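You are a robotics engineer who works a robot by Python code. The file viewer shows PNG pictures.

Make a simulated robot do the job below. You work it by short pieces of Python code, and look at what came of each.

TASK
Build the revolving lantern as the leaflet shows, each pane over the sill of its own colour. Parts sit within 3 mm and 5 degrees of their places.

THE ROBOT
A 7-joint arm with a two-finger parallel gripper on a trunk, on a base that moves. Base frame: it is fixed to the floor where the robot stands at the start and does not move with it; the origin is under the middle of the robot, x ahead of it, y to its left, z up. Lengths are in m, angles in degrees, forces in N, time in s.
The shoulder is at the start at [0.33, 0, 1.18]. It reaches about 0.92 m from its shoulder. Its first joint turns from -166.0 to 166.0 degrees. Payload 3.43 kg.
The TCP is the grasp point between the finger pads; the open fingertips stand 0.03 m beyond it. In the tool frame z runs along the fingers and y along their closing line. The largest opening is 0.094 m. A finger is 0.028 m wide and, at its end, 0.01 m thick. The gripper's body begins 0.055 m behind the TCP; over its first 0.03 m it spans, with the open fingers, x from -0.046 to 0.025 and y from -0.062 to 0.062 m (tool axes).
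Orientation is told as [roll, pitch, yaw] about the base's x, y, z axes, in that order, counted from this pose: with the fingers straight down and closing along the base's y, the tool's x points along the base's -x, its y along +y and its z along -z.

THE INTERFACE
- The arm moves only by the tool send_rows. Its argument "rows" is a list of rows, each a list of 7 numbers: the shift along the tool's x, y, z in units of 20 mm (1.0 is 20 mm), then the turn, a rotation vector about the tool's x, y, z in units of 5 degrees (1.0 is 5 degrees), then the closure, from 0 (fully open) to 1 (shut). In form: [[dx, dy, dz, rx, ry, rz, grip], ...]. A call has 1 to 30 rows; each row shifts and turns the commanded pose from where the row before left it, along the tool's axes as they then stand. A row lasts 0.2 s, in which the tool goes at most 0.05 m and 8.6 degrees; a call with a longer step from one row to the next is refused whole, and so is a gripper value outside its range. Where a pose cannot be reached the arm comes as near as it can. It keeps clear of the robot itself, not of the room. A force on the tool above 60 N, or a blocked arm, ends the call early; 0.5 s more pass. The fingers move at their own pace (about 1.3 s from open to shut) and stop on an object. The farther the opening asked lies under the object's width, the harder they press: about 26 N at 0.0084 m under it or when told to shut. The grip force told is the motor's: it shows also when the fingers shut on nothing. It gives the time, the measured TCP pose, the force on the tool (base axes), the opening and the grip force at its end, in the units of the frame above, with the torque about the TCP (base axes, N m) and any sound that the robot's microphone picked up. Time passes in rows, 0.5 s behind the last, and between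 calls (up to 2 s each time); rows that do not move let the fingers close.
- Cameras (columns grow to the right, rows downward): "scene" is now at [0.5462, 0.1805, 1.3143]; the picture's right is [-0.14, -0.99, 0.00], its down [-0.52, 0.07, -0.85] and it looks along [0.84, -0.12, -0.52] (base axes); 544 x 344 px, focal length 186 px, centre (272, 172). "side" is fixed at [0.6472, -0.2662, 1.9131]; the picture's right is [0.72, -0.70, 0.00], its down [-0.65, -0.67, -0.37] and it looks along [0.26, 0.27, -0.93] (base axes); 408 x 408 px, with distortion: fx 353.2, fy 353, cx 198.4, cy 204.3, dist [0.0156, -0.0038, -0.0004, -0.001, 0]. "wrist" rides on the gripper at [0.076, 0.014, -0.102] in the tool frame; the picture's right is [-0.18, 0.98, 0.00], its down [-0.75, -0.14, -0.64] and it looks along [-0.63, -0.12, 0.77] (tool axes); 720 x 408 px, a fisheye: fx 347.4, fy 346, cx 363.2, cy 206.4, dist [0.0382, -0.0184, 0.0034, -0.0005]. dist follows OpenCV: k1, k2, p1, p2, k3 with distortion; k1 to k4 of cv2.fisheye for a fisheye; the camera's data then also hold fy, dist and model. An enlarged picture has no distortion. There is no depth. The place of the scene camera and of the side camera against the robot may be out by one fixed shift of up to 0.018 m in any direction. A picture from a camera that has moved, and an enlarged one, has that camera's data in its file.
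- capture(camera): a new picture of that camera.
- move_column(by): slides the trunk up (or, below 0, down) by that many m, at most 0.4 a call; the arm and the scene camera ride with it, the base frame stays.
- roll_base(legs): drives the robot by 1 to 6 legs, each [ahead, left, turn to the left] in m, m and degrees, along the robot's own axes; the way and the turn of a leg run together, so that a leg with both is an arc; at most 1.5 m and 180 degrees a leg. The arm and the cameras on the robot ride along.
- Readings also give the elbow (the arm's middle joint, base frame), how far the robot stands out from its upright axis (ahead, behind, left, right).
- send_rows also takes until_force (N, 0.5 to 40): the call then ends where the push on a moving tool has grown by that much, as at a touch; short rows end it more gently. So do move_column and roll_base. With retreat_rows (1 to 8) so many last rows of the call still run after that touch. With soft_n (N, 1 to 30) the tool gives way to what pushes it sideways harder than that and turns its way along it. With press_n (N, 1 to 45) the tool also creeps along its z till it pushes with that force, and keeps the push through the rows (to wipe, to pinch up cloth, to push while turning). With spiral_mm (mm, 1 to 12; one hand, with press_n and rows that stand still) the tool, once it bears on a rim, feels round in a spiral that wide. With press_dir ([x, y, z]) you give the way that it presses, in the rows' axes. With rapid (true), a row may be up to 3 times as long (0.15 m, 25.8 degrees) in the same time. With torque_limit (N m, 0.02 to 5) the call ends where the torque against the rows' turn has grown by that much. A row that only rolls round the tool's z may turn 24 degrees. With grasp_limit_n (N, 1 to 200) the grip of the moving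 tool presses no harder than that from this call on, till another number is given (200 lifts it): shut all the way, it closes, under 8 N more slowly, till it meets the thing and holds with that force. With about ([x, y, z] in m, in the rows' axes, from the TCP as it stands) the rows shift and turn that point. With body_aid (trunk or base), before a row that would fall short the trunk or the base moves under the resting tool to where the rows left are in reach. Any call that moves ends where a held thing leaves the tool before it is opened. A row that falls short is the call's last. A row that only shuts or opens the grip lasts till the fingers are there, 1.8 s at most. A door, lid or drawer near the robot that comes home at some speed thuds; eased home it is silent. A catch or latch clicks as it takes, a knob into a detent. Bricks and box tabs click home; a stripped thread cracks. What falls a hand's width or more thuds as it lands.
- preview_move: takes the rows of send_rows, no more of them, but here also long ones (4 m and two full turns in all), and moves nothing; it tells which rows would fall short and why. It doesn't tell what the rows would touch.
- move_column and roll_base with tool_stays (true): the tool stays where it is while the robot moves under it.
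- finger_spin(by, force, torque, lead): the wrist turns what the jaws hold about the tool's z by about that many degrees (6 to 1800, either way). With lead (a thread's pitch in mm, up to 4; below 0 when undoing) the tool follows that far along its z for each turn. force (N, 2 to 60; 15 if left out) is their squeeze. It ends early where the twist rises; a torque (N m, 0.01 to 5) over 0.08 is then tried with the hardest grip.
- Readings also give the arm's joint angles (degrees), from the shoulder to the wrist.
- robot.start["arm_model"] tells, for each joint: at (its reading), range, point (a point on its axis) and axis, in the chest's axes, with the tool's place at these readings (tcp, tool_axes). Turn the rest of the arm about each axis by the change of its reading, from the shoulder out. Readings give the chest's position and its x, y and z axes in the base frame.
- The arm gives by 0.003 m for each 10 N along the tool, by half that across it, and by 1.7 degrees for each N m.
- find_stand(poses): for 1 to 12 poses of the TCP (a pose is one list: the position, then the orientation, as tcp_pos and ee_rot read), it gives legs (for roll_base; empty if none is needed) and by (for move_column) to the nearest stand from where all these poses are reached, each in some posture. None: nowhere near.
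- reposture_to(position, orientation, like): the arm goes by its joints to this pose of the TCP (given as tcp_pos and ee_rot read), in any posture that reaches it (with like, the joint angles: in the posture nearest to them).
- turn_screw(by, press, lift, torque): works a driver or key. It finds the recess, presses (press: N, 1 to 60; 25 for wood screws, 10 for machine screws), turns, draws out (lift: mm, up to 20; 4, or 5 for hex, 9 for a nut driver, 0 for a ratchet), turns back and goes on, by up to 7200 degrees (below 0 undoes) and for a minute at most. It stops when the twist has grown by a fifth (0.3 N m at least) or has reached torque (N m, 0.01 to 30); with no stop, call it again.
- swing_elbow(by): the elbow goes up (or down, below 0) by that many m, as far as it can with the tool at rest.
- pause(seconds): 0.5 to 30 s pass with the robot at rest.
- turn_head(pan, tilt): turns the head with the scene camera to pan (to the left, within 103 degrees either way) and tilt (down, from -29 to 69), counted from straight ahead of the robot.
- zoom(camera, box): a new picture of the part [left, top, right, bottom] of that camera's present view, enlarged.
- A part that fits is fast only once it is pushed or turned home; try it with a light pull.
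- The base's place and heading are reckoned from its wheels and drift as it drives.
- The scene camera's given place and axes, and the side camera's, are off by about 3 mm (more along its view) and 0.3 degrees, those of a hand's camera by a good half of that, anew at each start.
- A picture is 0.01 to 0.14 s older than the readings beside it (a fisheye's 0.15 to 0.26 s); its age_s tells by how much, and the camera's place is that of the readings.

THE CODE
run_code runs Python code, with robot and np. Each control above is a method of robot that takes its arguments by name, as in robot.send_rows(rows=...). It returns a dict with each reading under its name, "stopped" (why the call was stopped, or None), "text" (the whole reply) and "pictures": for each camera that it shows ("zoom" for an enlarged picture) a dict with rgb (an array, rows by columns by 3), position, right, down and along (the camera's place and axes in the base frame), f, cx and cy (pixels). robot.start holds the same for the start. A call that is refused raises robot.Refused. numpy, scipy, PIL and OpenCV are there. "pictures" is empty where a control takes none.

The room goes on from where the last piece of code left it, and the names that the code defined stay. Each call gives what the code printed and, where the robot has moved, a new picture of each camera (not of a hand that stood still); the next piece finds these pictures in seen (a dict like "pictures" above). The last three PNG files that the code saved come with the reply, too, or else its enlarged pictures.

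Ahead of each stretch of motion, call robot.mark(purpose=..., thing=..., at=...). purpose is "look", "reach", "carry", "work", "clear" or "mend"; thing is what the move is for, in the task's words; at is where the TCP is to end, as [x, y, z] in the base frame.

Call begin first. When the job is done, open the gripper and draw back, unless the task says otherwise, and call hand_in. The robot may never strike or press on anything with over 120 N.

Request:
begin()

```text
The code runs in /workdir/runs/start0.
clock: 0.0
tcp_pos: [0.4376, 0.3274, 1.1451]
ee_rot: [0.0, 0.0, 0.0]
contact_force: [-0.3, 0.5, -0.2]
moment: [0.01, 0.0, -0.03]
grip_width: 0.0938
grip_force: 0.1
joint angles: [-125.5, 90.7, 61.5, 115.5, -103.9, -115.2, 6.6]
elbow: [0.1429, 0.3205, 1.2047]
trunk travel left (down, up): [-0.375, 0.235]
robot x, y, heading: [-0.005, 0.0001, 0.2]
stands out: [0.551, 0.45, 0.434, 0.29]
chest position: [0.3301, -0.0, 1.1799]
chest axes: [[1.0, 0.0, -0.0001], [0.0, 1.0, -0.0001], [0.0001, 0.0001, 1.0]]
head pan, tilt: [-8.0, 31.6]
at 0 s; pictures: scene, wrist, side
```

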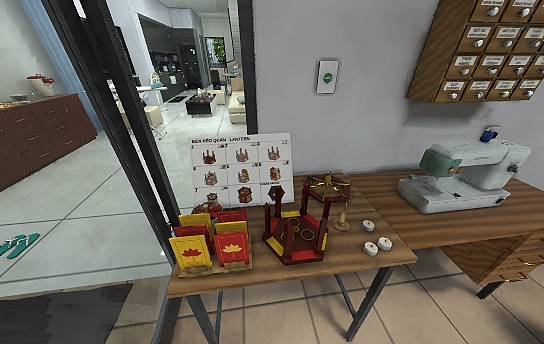

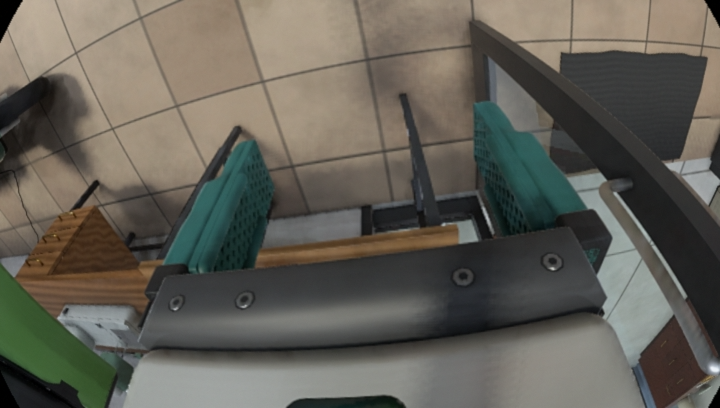

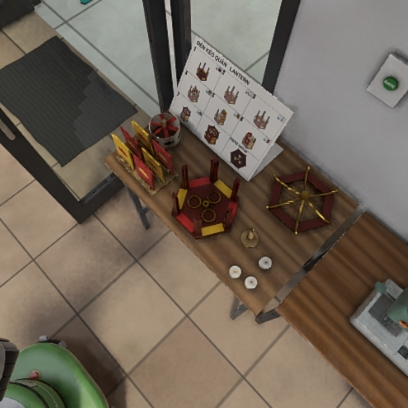

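```python
import numpy as np, cv2
from PIL import Image
print(robot.start.keys())
for k,v in robot.start['pictures'].items():
    print(k,{a:b for a,b in v.items() if a!='rgb'})
print(robot.start['arm_model'])
z=robot.zoom(camera='scene',box=[185,128,300,215])
print({a:b for a,b in z['pictures']['zoom'].items() if a!='rgb'}, z['pictures']['zoom']['rgb'].shape)
Image.fromarray(z['pictures']['zoom']['rgb']).save('a.png')
z=robot.zoom(camera='side',box=[165,30,300,185])
Image.fromarray(z['pictures']['zoom']['rgb']).save('b.png')
```

```text
dict_keys(['stopped', 'text', 'clock', 'tcp_pos', 'ee_rot', 'contact_force', 'moment', 'grip_width', 'grip_force', 'joint angles', 'elbow', 'trunk travel left (down, up)', 'robot x, y, heading', 'stands out', 'chest position', 'chest axes', 'head pan, tilt', 'pictures', 'arm_model'])
scene {'position': array([0.5462, 0.1805, 1.3143]), 'right': array([-1.393e-01, -9.902e-01,  2.000e-04]), 'down': array([-0.5194,  0.073 , -0.8514]), 'along': array([ 0.8431, -0.1187, -0.5245]), 'f': 186.1, 'cx': 272.0, 'cy': 172.0, 'age_s': 0.044}
wrist {'position': array([0.361 , 0.3404, 1.2464]), 'right': array([0.1831, 0.9831, 0.0022]), 'down': array([ 0.7538, -0.1419,  0.6416]), 'along': array([ 0.6311, -0.1157, -0.7671]), 'f': 347.4, 'cx': 363.2, 'cy': 206.4, 'fy': 346.0, 'dist': array([ 0.0382, -0.0184,  0.0034, -0.0005]), 'model': 'fisheye', 'age_s': 0.23}
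side {'position': array([ 0.6472, -0.2662,  1.9131]), 'right': array([ 0.7172, -0.6969,  0.    ]), 'down': array([-0.6474, -0.6663, -0.3699]), 'along': array([ 0.2578,  0.2653, -0.9291]), 'f': 353.2, 'cx': 198.4, 'cy': 204.3, 'fy': 353.0, 'dist': array([ 0.0156, -0.0038, -0.0004, -0.001 ,  0.    ]), 'model': 'radial', 'age_s': 0.027}
{'at': [-125.45, 90.74, 61.49, 115.47, -103.87, -115.16, 6.64], 'range': [[-164.0, 164.0], [-66.0, 124.0], [-147.0, 147.0], [2.0, 147.0], [-164.0, 164.0], [-115.0, 115.0], [-172.0, 172.0]], 'point': [[-0.0001, -0.0002, 0.1002], [-0.0001, -0.0002, 0.0002], [-0.0646, 0.0905, 0.0017], [-0.1883, 0.321, 0.023], [-0.1017, 0.3678, 0.0759], [0.1069, 0.3271, 0.1711], [0.107, 0.3271, 0.1011]], 'axis': [[0.0001, 0.0001, -1.0], [0.8146, 0.58, 0.0001], [-0.58, 0.8145, 0.013], [0.3823, 0.2862, -0.8786], [0.8989, 0.1052, 0.4254], [0.1163, -0.9932, -0.0001], [0.0002, 0.0001, -1.0]], 'slides': [False, False, False, False, False, False, False], 'tcp': [0.107, 0.3272, -0.0339], 'tool_axes': [[-1.0, -0.0006, -0.0002], [-0.0006, 1.0, 0.0001], [0.0002, 0.0001, -1.0]]}
{'position': array([0.5462, 0.1805, 1.3143]), 'right': array([-1.393e-01, -9.902e-01,  2.000e-04]), 'down': array([-0.5194,  0.073 , -0.8514]), 'along': array([ 0.8431, -0.1187, -0.5245]), 'f': 735.8, 'cx': 388.6, 'cy': 174.0, 'age_s': 0.044} (344, 544, 3)
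at 0 s; pictures: a.png, b.png
```

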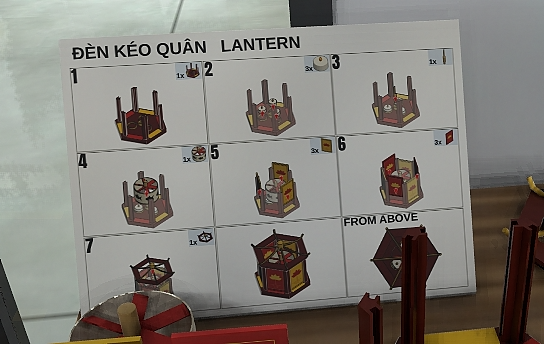

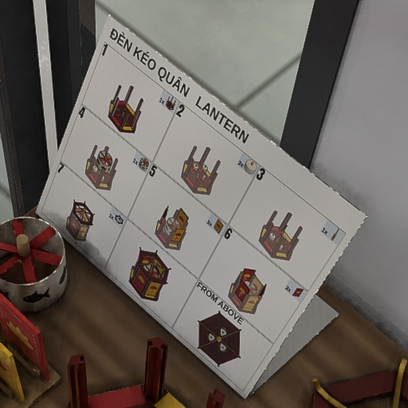

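```python
def zoom(cam,box,name=None,scale=1):
    z=robot.zoom(camera=cam,box=box)['pictures']['zoom']
    if name:
        im=Image.fromarray(z['rgb'])
        if scale!=1: im=im.resize((int(im.width*scale),int(im.height*scale)),Image.LANCZOS)
        im.save(name)
    return z
zoom('scene',[188,138,246,174],'a.png',2)
zoom('scene',[235,135,293,172],'b.png',2)
zoom('scene',[190,160,250,198],'c.png',2)
```

```text
at 0 s; pictures: a.png, b.png, c.png
```

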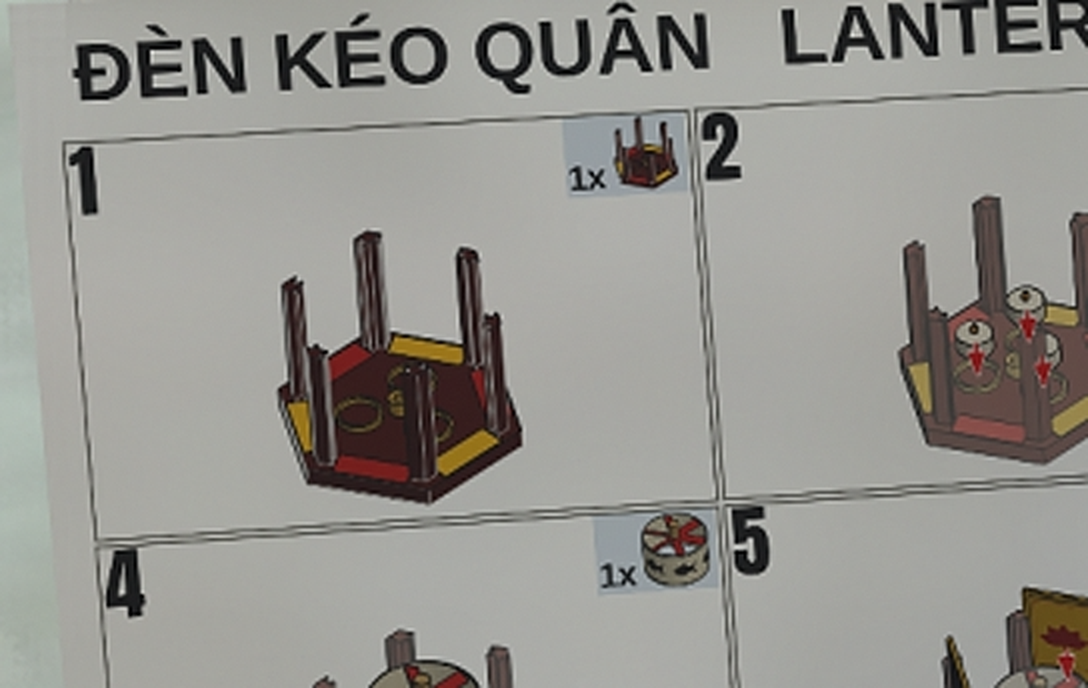

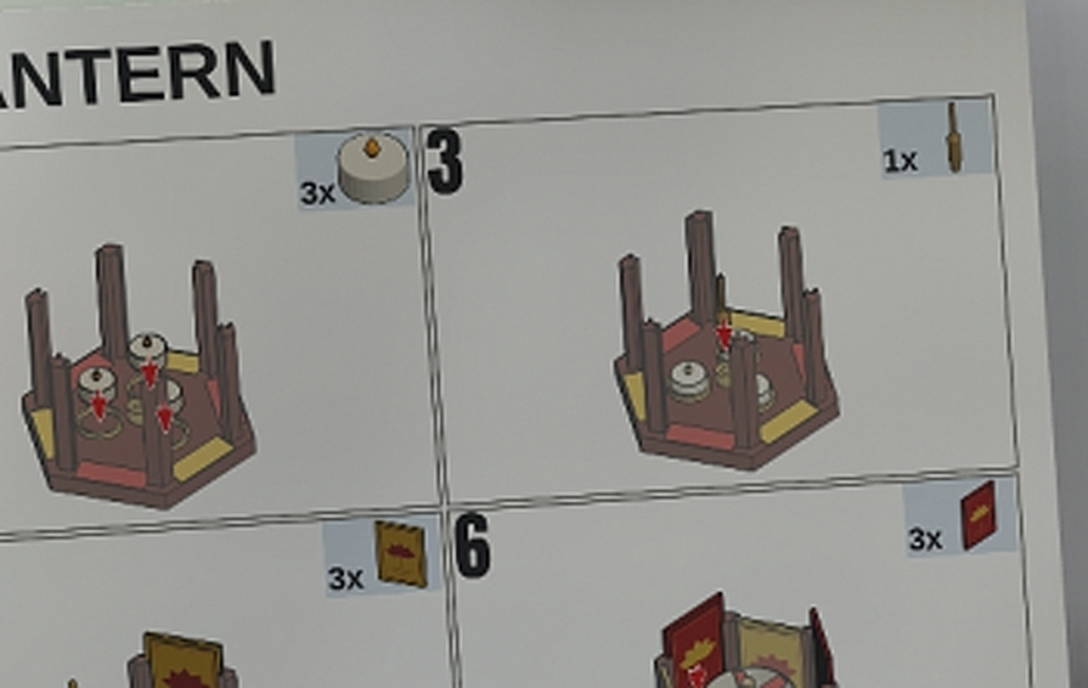

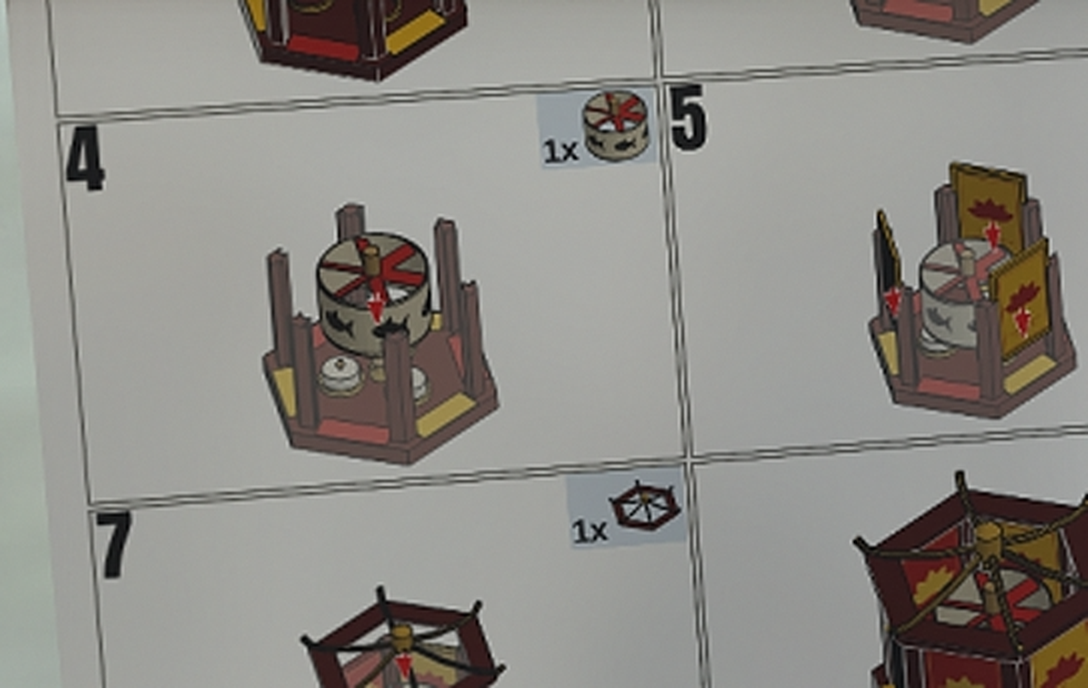

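```python
zoom('scene',[235,158,295,196],'a.png',2)
zoom('scene',[228,177,292,213],'b.png',2)
zoom('scene',[190,177,254,213],'c.png',2)
```

```text
at 0 s; pictures: a.png, b.png, c.png
```

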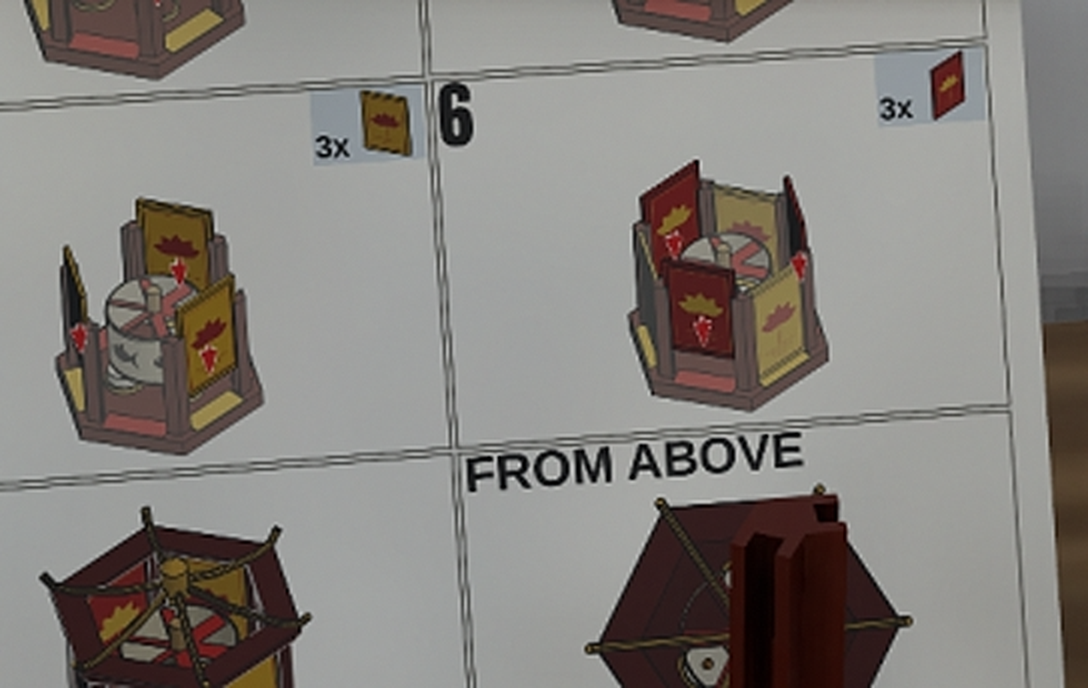

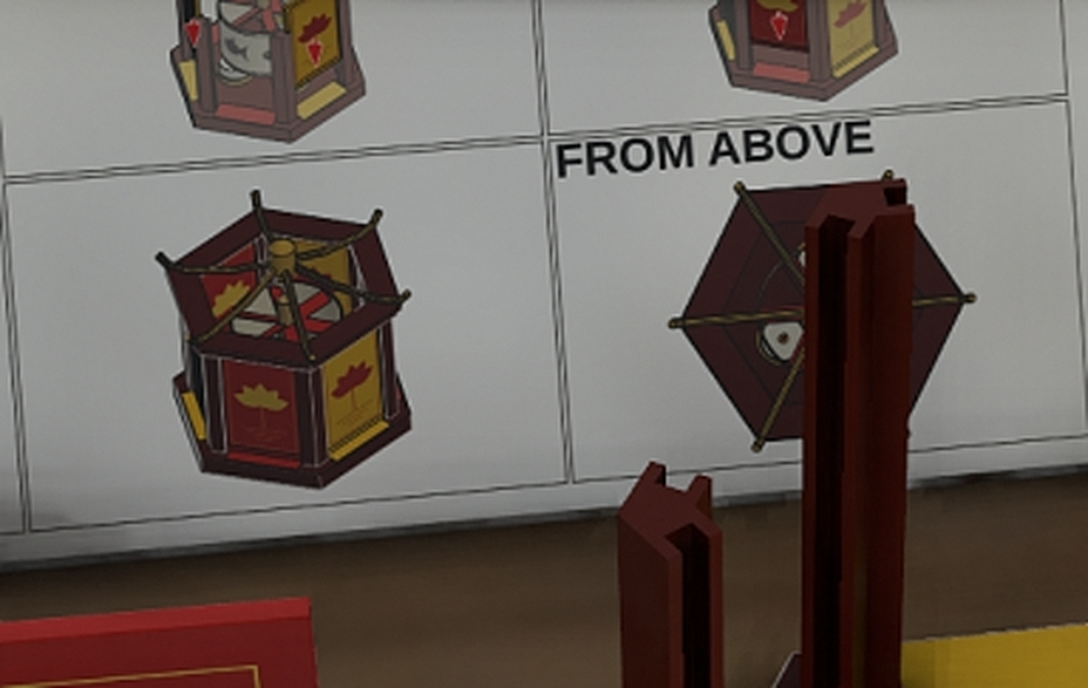

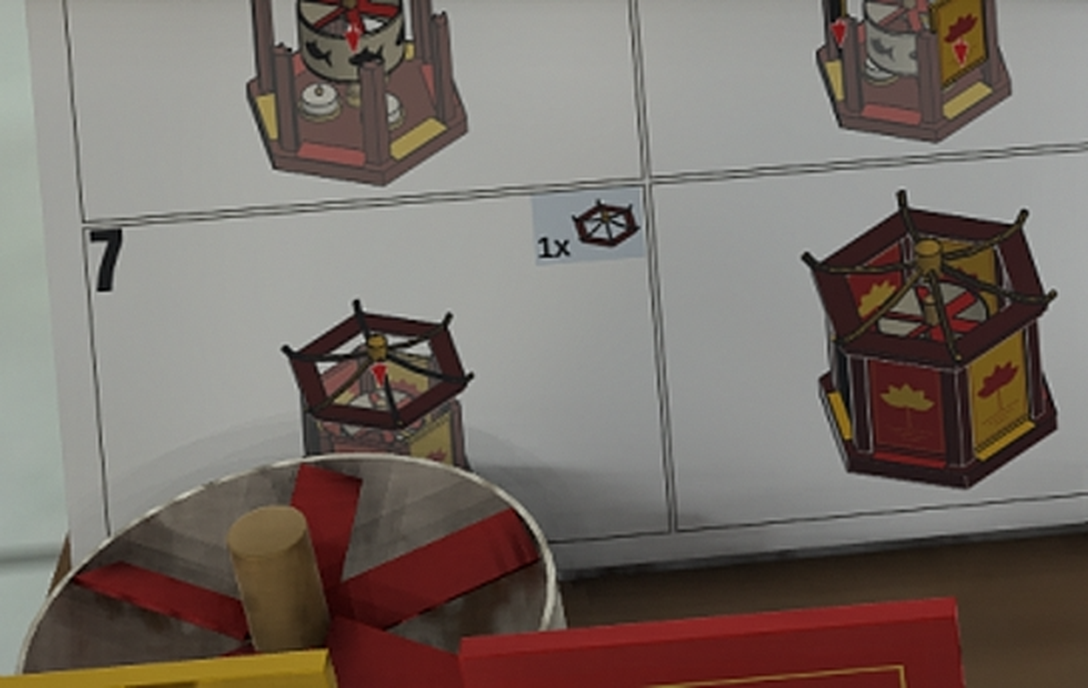

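```python
zoom('scene',[160,190,270,285],'a.png',2)
zoom('scene',[250,175,350,275],'b.png',2)
zoom('scene',[295,165,405,265],'c.png',2)
```

```text
at 0 s; pictures: a.png, b.png, c.png
```

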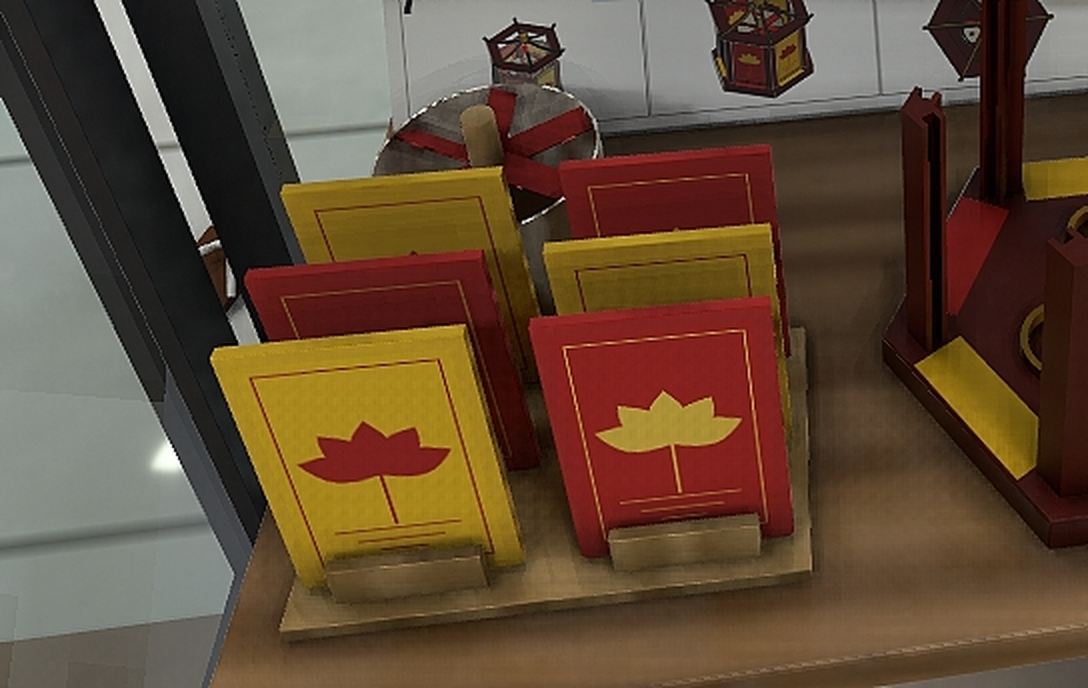

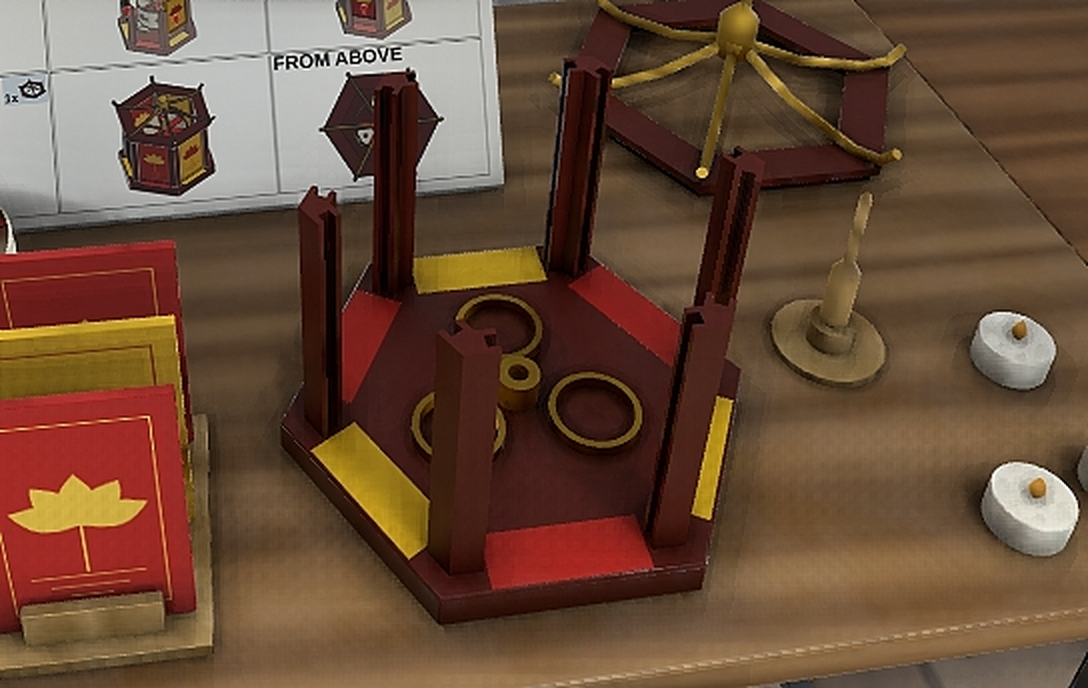

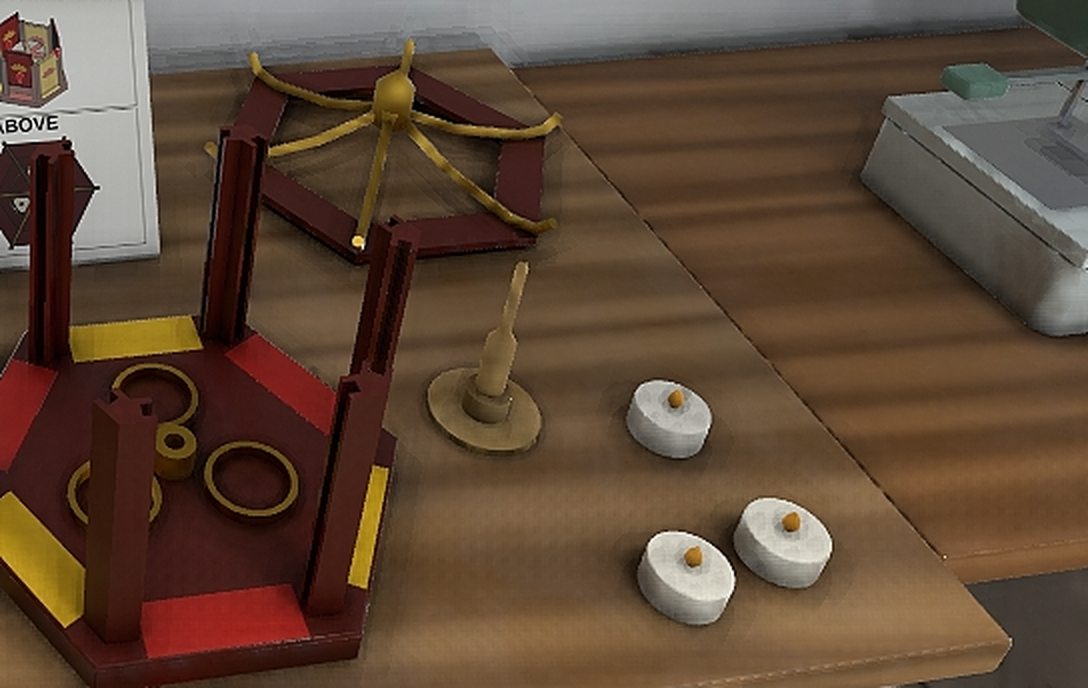

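```python
zoom('side',[105,105,195,195],'a.png',2)
zoom('side',[160,155,250,245],'b.png',2)
zoom('side',[215,160,345,295],'c.png',2)
```

```text
at 0 s; pictures: a.png, b.png, c.png
```

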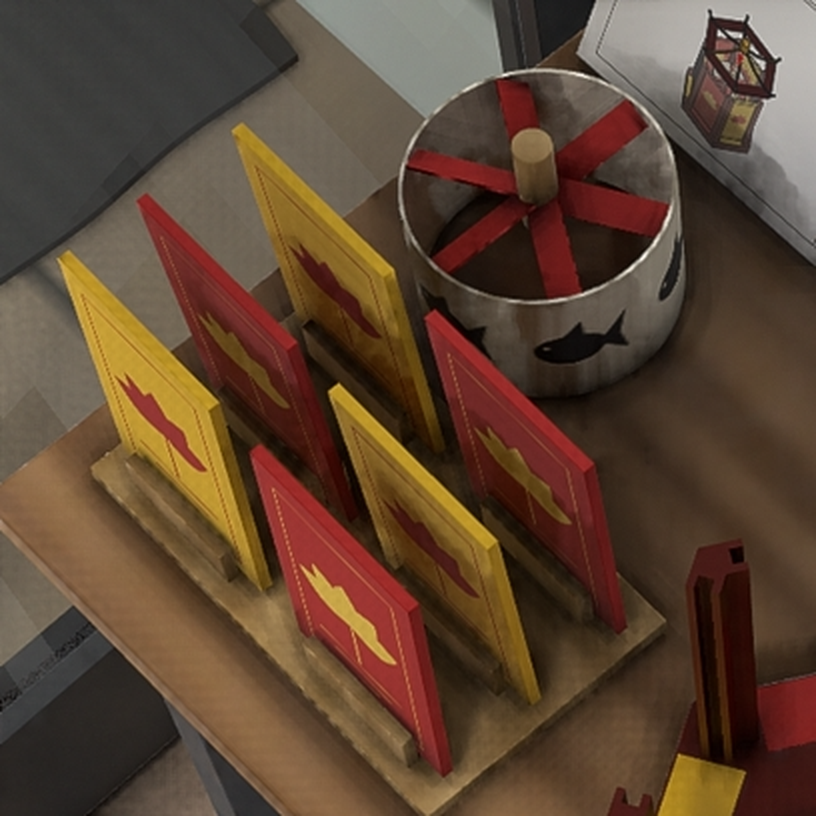

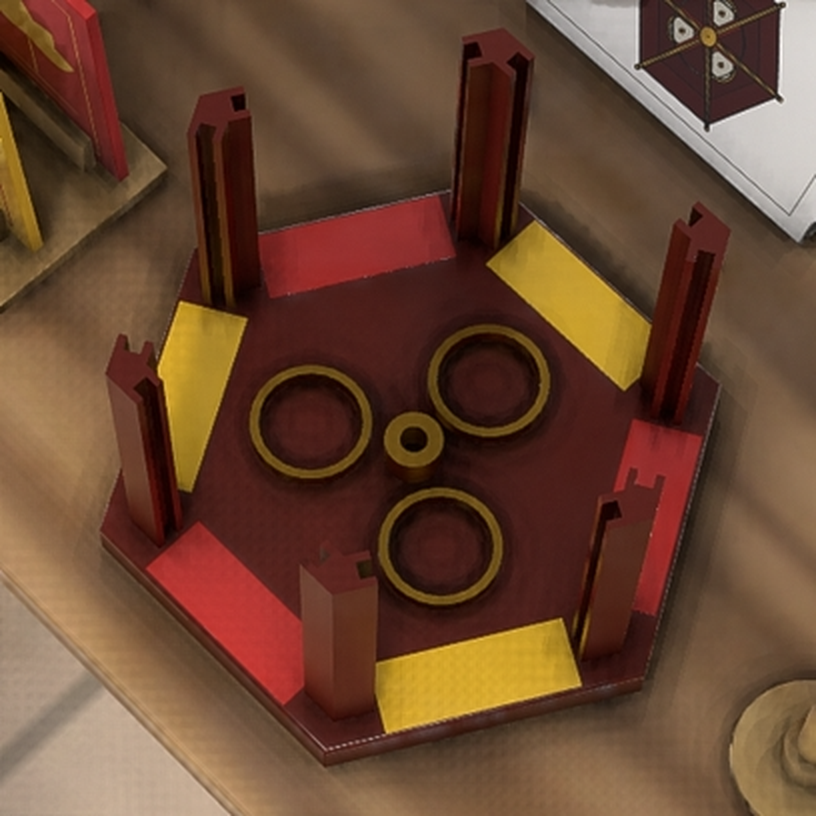

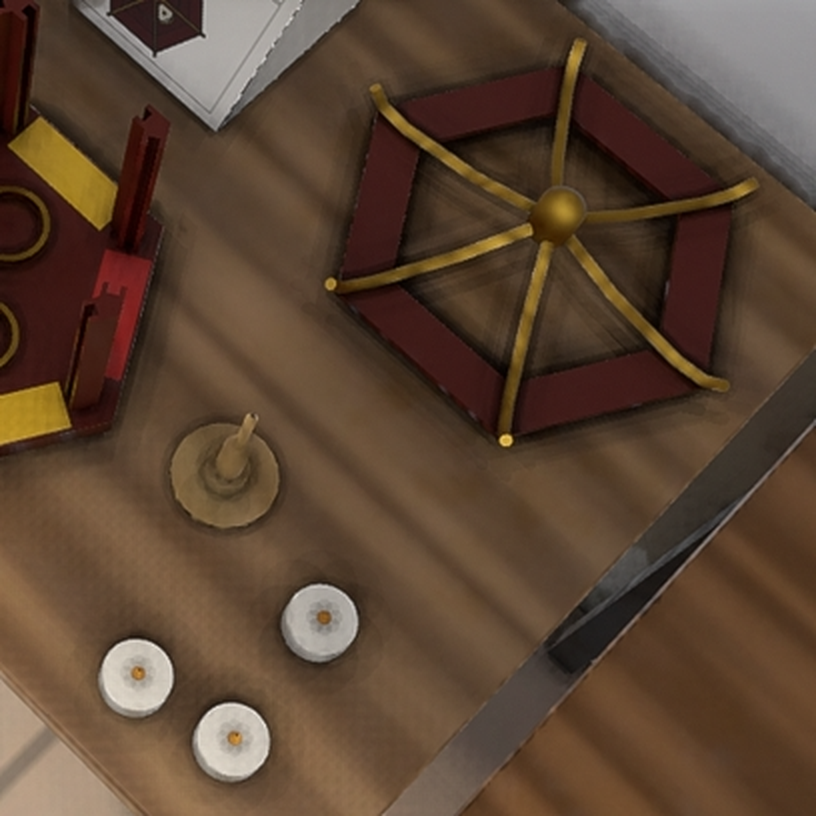

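```python
Z={}
Z['s_spindle']=zoom('scene',[320,195,380,240],'a.png',2)
Z['d_spindle']=zoom('side',[228,215,278,265],'b.png',2)
Z['d_above']=zoom('side',[218,138,258,178],'c.png',2)
```

```text
at 0 s; pictures: a.png, b.png, c.png
```

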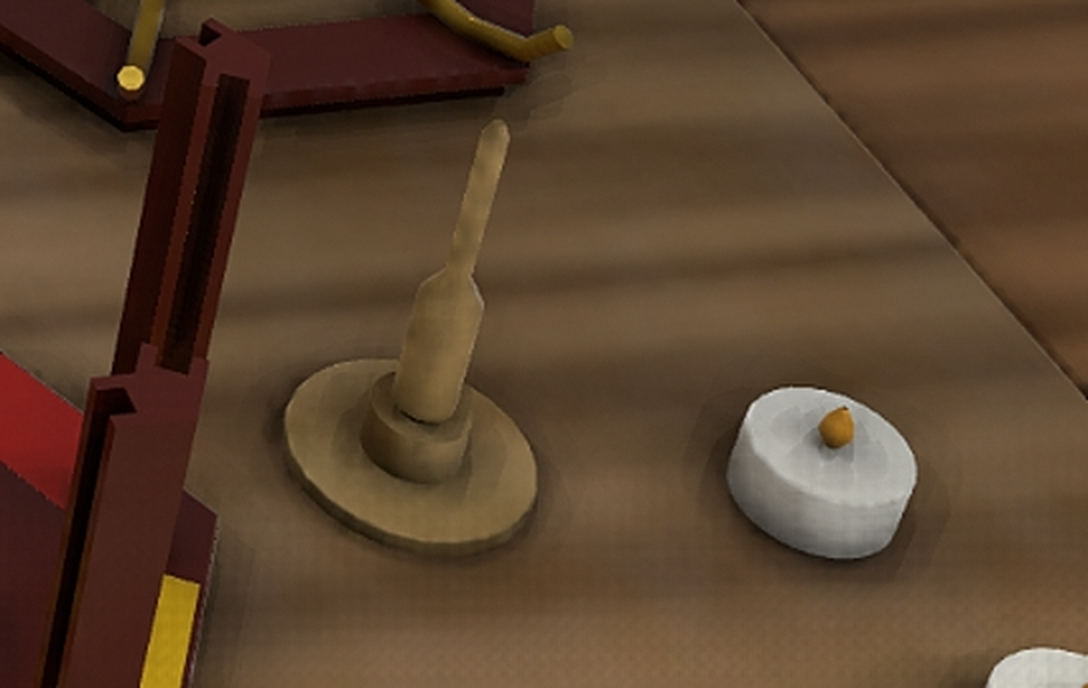

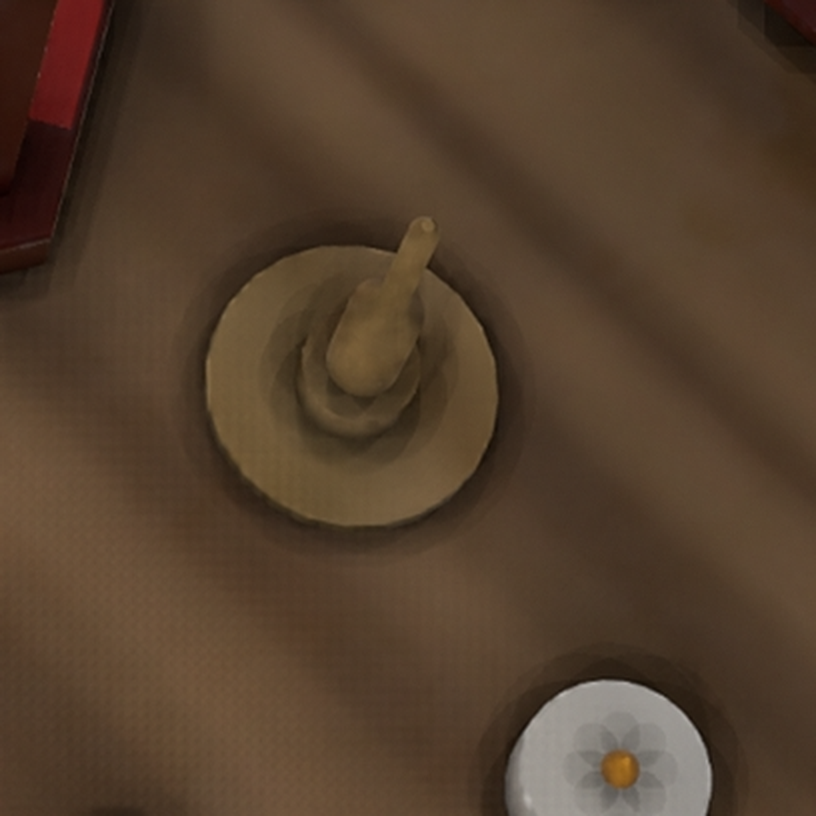

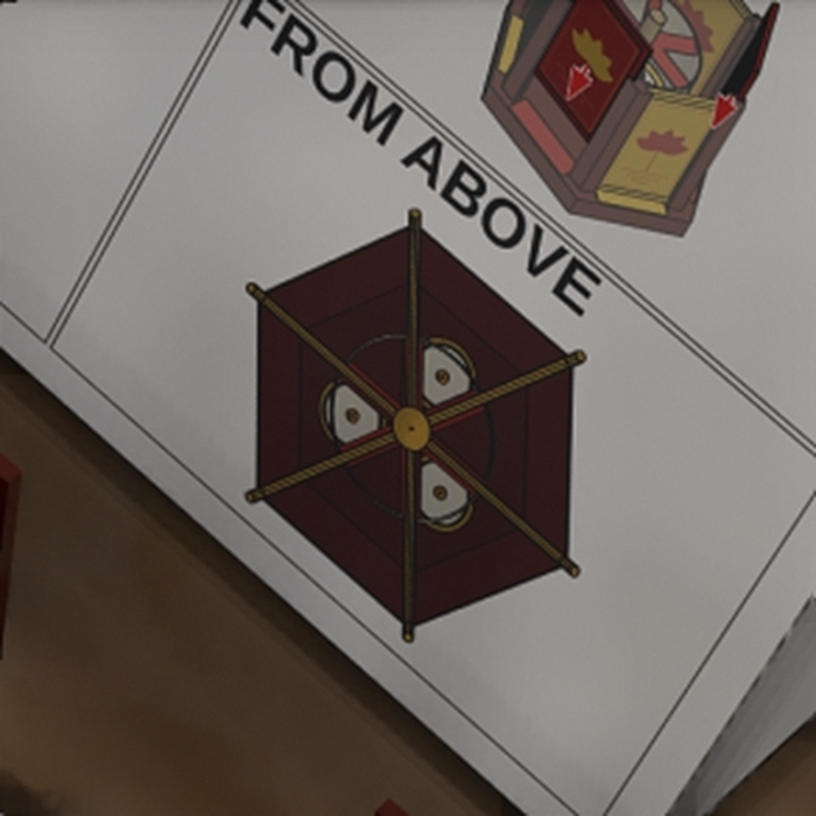

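```python
Z['s_roof']=zoom('scene',[298,165,362,205],'a.png',2)
Z['d_drum']=zoom('side',[142,105,187,150],'b.png',2)
zoom('side',[245,100,285,140],'c.png',2)
```

```text
at 0 s; pictures: a.png, b.png, c.png
```

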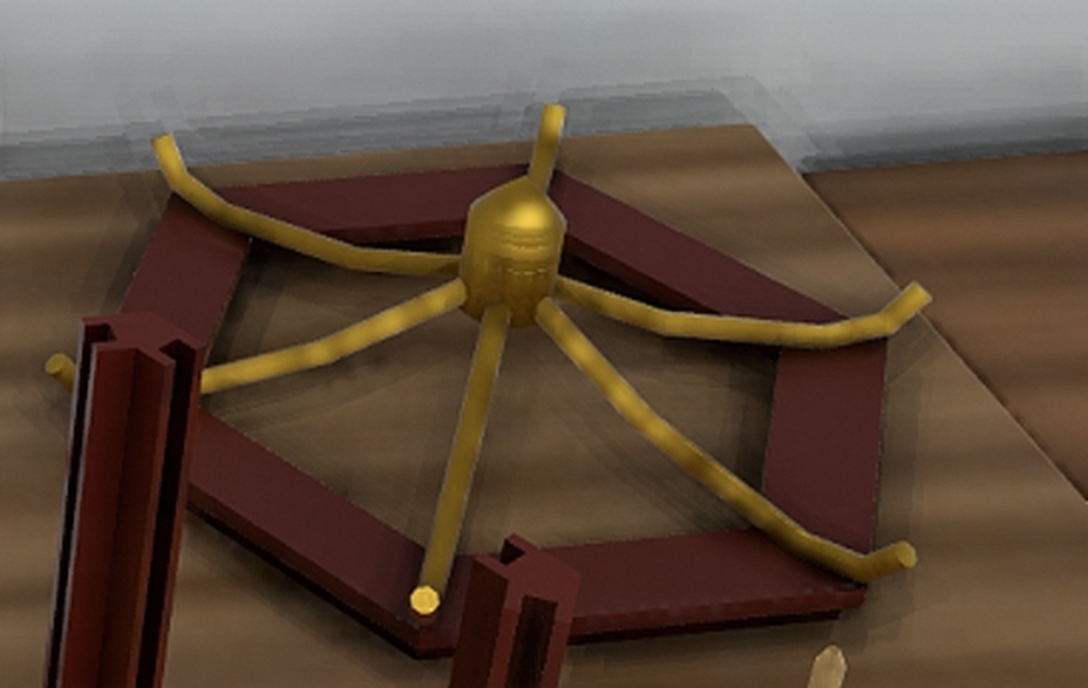

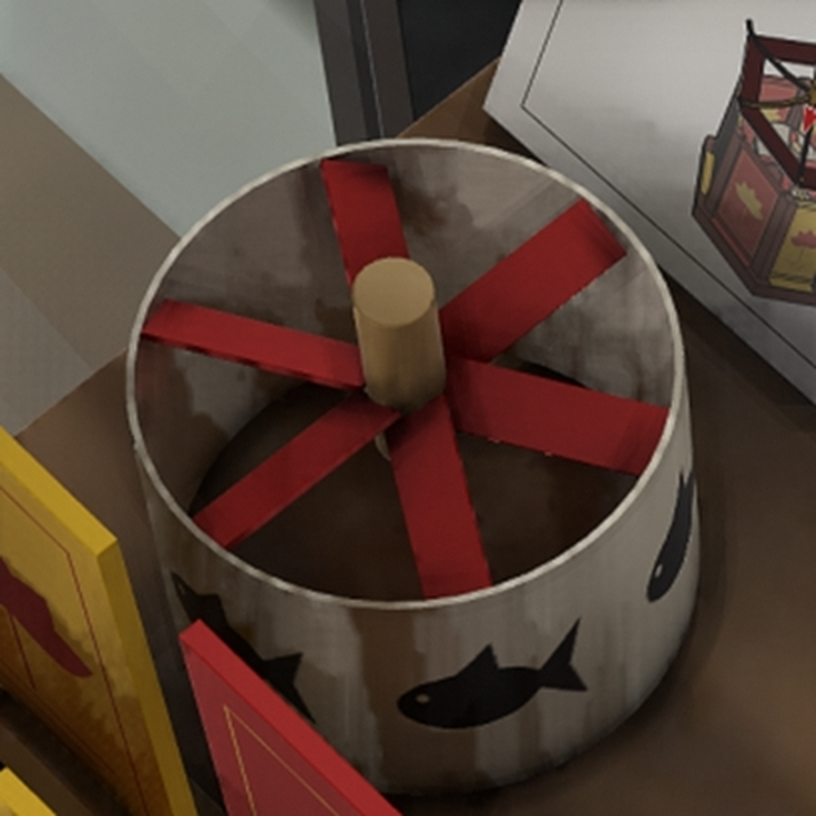

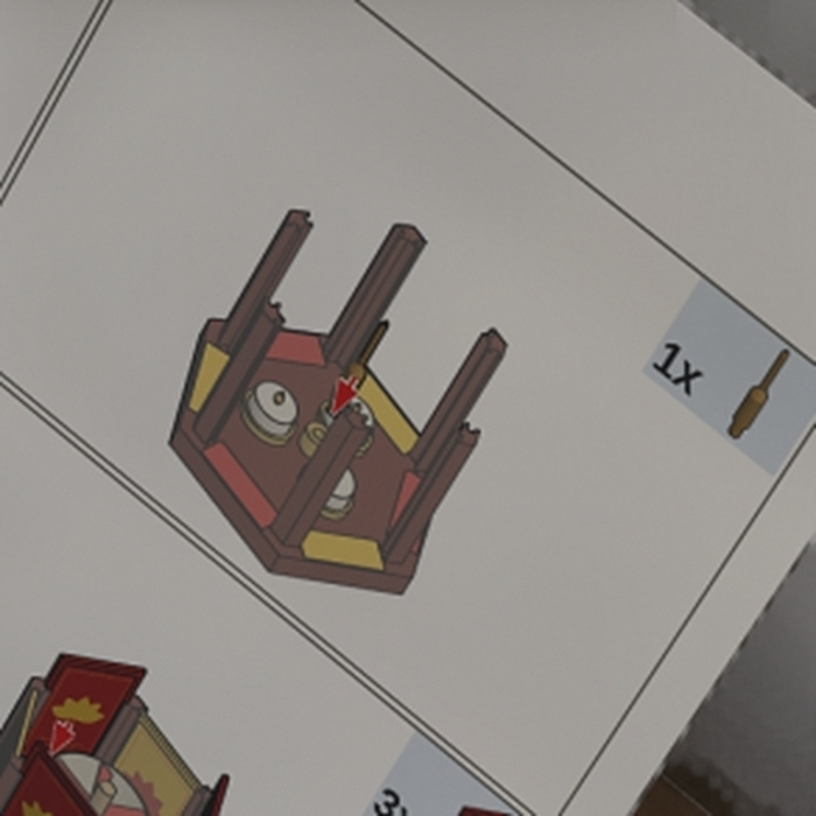

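```python
from scipy.spatial.transform import Rotation as Rot
from scipy.optimize import least_squares
def ray(p,u,v):
    x=(u-p['cx'])/p['f']; y=(v-p['cy'])/p.get('fy',p['f'])
    m=p.get('model')
    if m=='fisheye':
        x,y=cv2.fisheye.undistortPoints(np.array([[[x,y]]],float),np.eye(3),np.array(p['dist'],float))[0,0]
    elif m=='radial':
        x,y=cv2.undistortPoints(np.array([[[x,y]]],float),np.eye(3),np.array(p['dist'],float))[0,0]
    d=x*np.array(p['right'])+y*np.array(p['down'])+np.array(p['along'])
    return np.array(p['position'],float),d/np.linalg.norm(d)
def proj(p,X):
    X=np.atleast_2d(np.array(X,float))-p['position']
    c=np.stack([X@p['right'],X@p['down'],X@p['along']],1)
    m=p.get('model')
    if m=='fisheye':
        r=np.hypot(c[:,0],c[:,1]); th=np.arctan2(r,c[:,2]); k=p['dist']
        td=th*(1+k[0]*th**2+k[1]*th**4+k[2]*th**6+k[3]*th**8)
        xy=c[:,:2]/np.maximum(r,1e-12)[:,None]*td[:,None]
    elif m=='radial':
        xy=cv2.projectPoints(c,np.zeros(3),np.zeros(3),np.eye(3),np.array(p['dist'],float))[0][:,0]
    else: xy=c[:,:2]/c[:,2:]
    return np.stack([xy[:,0]*p['f']+p['cx'],xy[:,1]*p.get('fy',p['f'])+p['cy']],1)
def tri(rays):
    A=np.zeros((3,3));b=np.zeros(3)
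    for o,d in rays:
        M=np.eye(3)-np.outer(d,d);A+=M;b+=M@o
    X=np.linalg.solve(A,b)
    return X,[float(np.linalg.norm(np.cross(X-o,d))) for o,d in rays]
def onz(p,u,v,z):
    o,d=ray(p,u,v); return o+d*(z-o[2])/d[2]
np.set_printoptions(precision=4,suppress=True,linewidth=150)
Z['sA']=zoom('scene',[160,190,270,285]);Z['sB']=zoom('scene',[250,175,350,275]);Z['sC']=zoom('scene',[295,165,405,265])
Z['dA']=zoom('side',[105,105,195,195]);Z['dB']=zoom('side',[160,155,250,245]);Z['dC']=zoom('side',[215,160,345,295])
def T(name,*obs):
    X,e=tri([ray(Z[k],u/2,v/2) for k,u,v in obs]); print(name,X,np.round(np.array(e)*1000,1)); return X
T('socket top',('sB',518,371),('dB',414,438))
T('ring far',('sB',498,325),('dB',489,380))
T('ring right',('sB',595,409),('dB',440,546))
T('ring left',('sB',458,425),('dB',310,421))
T('base corner FL top',('sB',440,598),('dB',102,537))
T('base corner FR top',('sB',704,563),('dB',326,750))
T('light1 flame',('sC',676,398),('dC',324,618))
T('light2 flame',('sC',693,556),('dC',138,673))
T('light3 flame',('sC',791,521),('dC',235,739))
T('spindle tip',('s_spindle',498,123),('d_spindle',426,225))
T('holder',('s_spindle',411,452),('d_spindle',352,385))
T('roof knob',('s_roof',527,180),('dC',561,210))
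T('drum knob',('sA',478,119),('d_drum',394,291))
T('pane FL tl',('sA',211,349),('dA',59,259))
T('pane FL tr',('sA',466,326),('dA',219,402))
T('pane FR tl',('sA',529,320),('dA',251,451))
T('pane FR tr',('sA',769,297),('dA',418,601))
T('pane BL tl',('sA',281,186),('dA',233,131))
T('pane BR tr',('sA',770,145),('dA',595,461))
T('pane FR br',('sA',793,536),('dA',444,775))
T('rack FR',('sA',811,570),('dA',428,812))
```

```text
socket top [0.9743 0.0351 0.8089] [0.8 0.8]
ring far [1.0142 0.0349 0.7993] [1. 1.]
ring right [0.9539 0.0004 0.7991] [0.8 0.8]
ring left [0.9539 0.0698 0.7992] [0.7 0.7]
base corner FL top [0.8695 0.0941 0.791 ] [2.6 2.6]
base corner FR top [ 0.8707 -0.025   0.7916] [0.8 0.8]
light1 flame [ 0.9738 -0.2401  0.7977] [1.2 1.2]
light2 flame [ 0.8824 -0.1918  0.7972] [1.2 1.2]
light3 flame [ 0.8939 -0.2503  0.797 ] [1.4 1.4]
spindle tip [ 1.     -0.1479  0.8818] [0.7 0.7]
holder [ 0.9999 -0.1486  0.7754] [0.4 0.4]
roof knob [ 1.2177 -0.1801  0.8533] [3.4 3.4]
drum knob [1.0696 0.3429 0.8664] [0.5 0.5]
pane FL tl [0.8915 0.3935 0.9249] [1.1 1.1]
pane FL tr [0.8961 0.3105 0.9181] [0. 0.]
pane FR tl [0.8908 0.286  0.9226] [1.1 1.1]
pane FR tr [0.8946 0.2017 0.9176] [0.1 0.1]
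pane BL tl [0.9725 0.3927 0.9232] [0.9 0.9]
pane BR tr [0.9761 0.1997 0.9174] [0.2 0.2]
pane FR br [0.8857 0.2019 0.7823] [0.2 0.2]
rack FR [0.8714 0.1953 0.7802] [0.3 0.3]
at 0 s; pictures: 025_zoom.png, 026_zoom.png, 027_zoom.png
```

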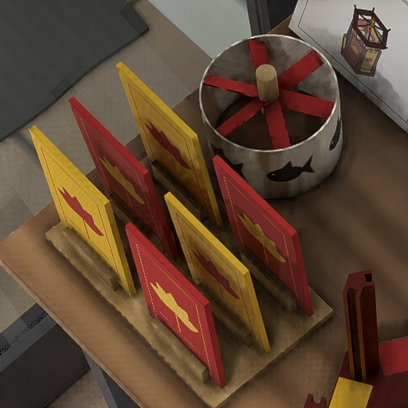

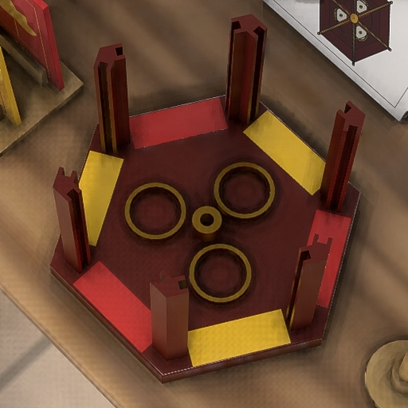

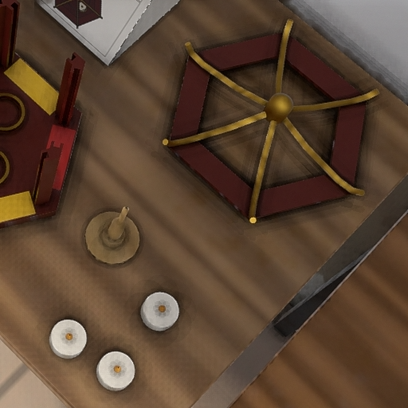

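```python
def tile(ims,name,cols=3,scale=1):
    h,w=ims[0].shape[:2]; rows=(len(ims)+cols-1)//cols
    out=np.zeros((rows*h,cols*w,3),np.uint8)
    for i,im in enumerate(ims): out[i//cols*h:i//cols*h+h,i%cols*w:i%cols*w+w]=im
    o=Image.fromarray(out)
    if scale!=1:o=o.resize((int(o.width*scale),int(o.height*scale)),Image.LANCZOS)
    o.save(name)
def gam(im,g=0.6): return (255*(im/255.)**g).astype(np.uint8)
cen=[(220,110),(497,55),(700,230),(628,495),(338,565),(132,360)]
PD=[]
for (u,v) in cen:
    cu=160+u/816*90; cv_=155+v/816*90
    PD.append(zoom('side',[cu-8,cv_-8,cu+8,cv_+8]))
print(PD[0]['f'],PD[0]['rgb'].shape)
tile([gam(p['rgb']) for p in PD],'a.png')
cen=[(320,203),(395,85),(587,68),(742,160),(710,312),(467,337)]
PS=[]
for (u,v) in cen:
    p=Z['sB']; o,d=ray(p,u/2,v/2); cu,cv_=proj(robot.start['pictures']['scene'],o+d)[0]
    PS.append(zoom('scene',[cu-10,cv_-6,cu+10,cv_+6]))
print(PS[0]['f'],PS[0]['rgb'].shape)
tile([gam(p['rgb']) for p in PS],'b.png',cols=2)
zoom('side',[0,250,160,408],'c.png',2)
```

```text
5476.1 (408, 408, 3)
2977.3 (344, 544, 3)
at 0 s; pictures: a.png, b.png, c.png
```

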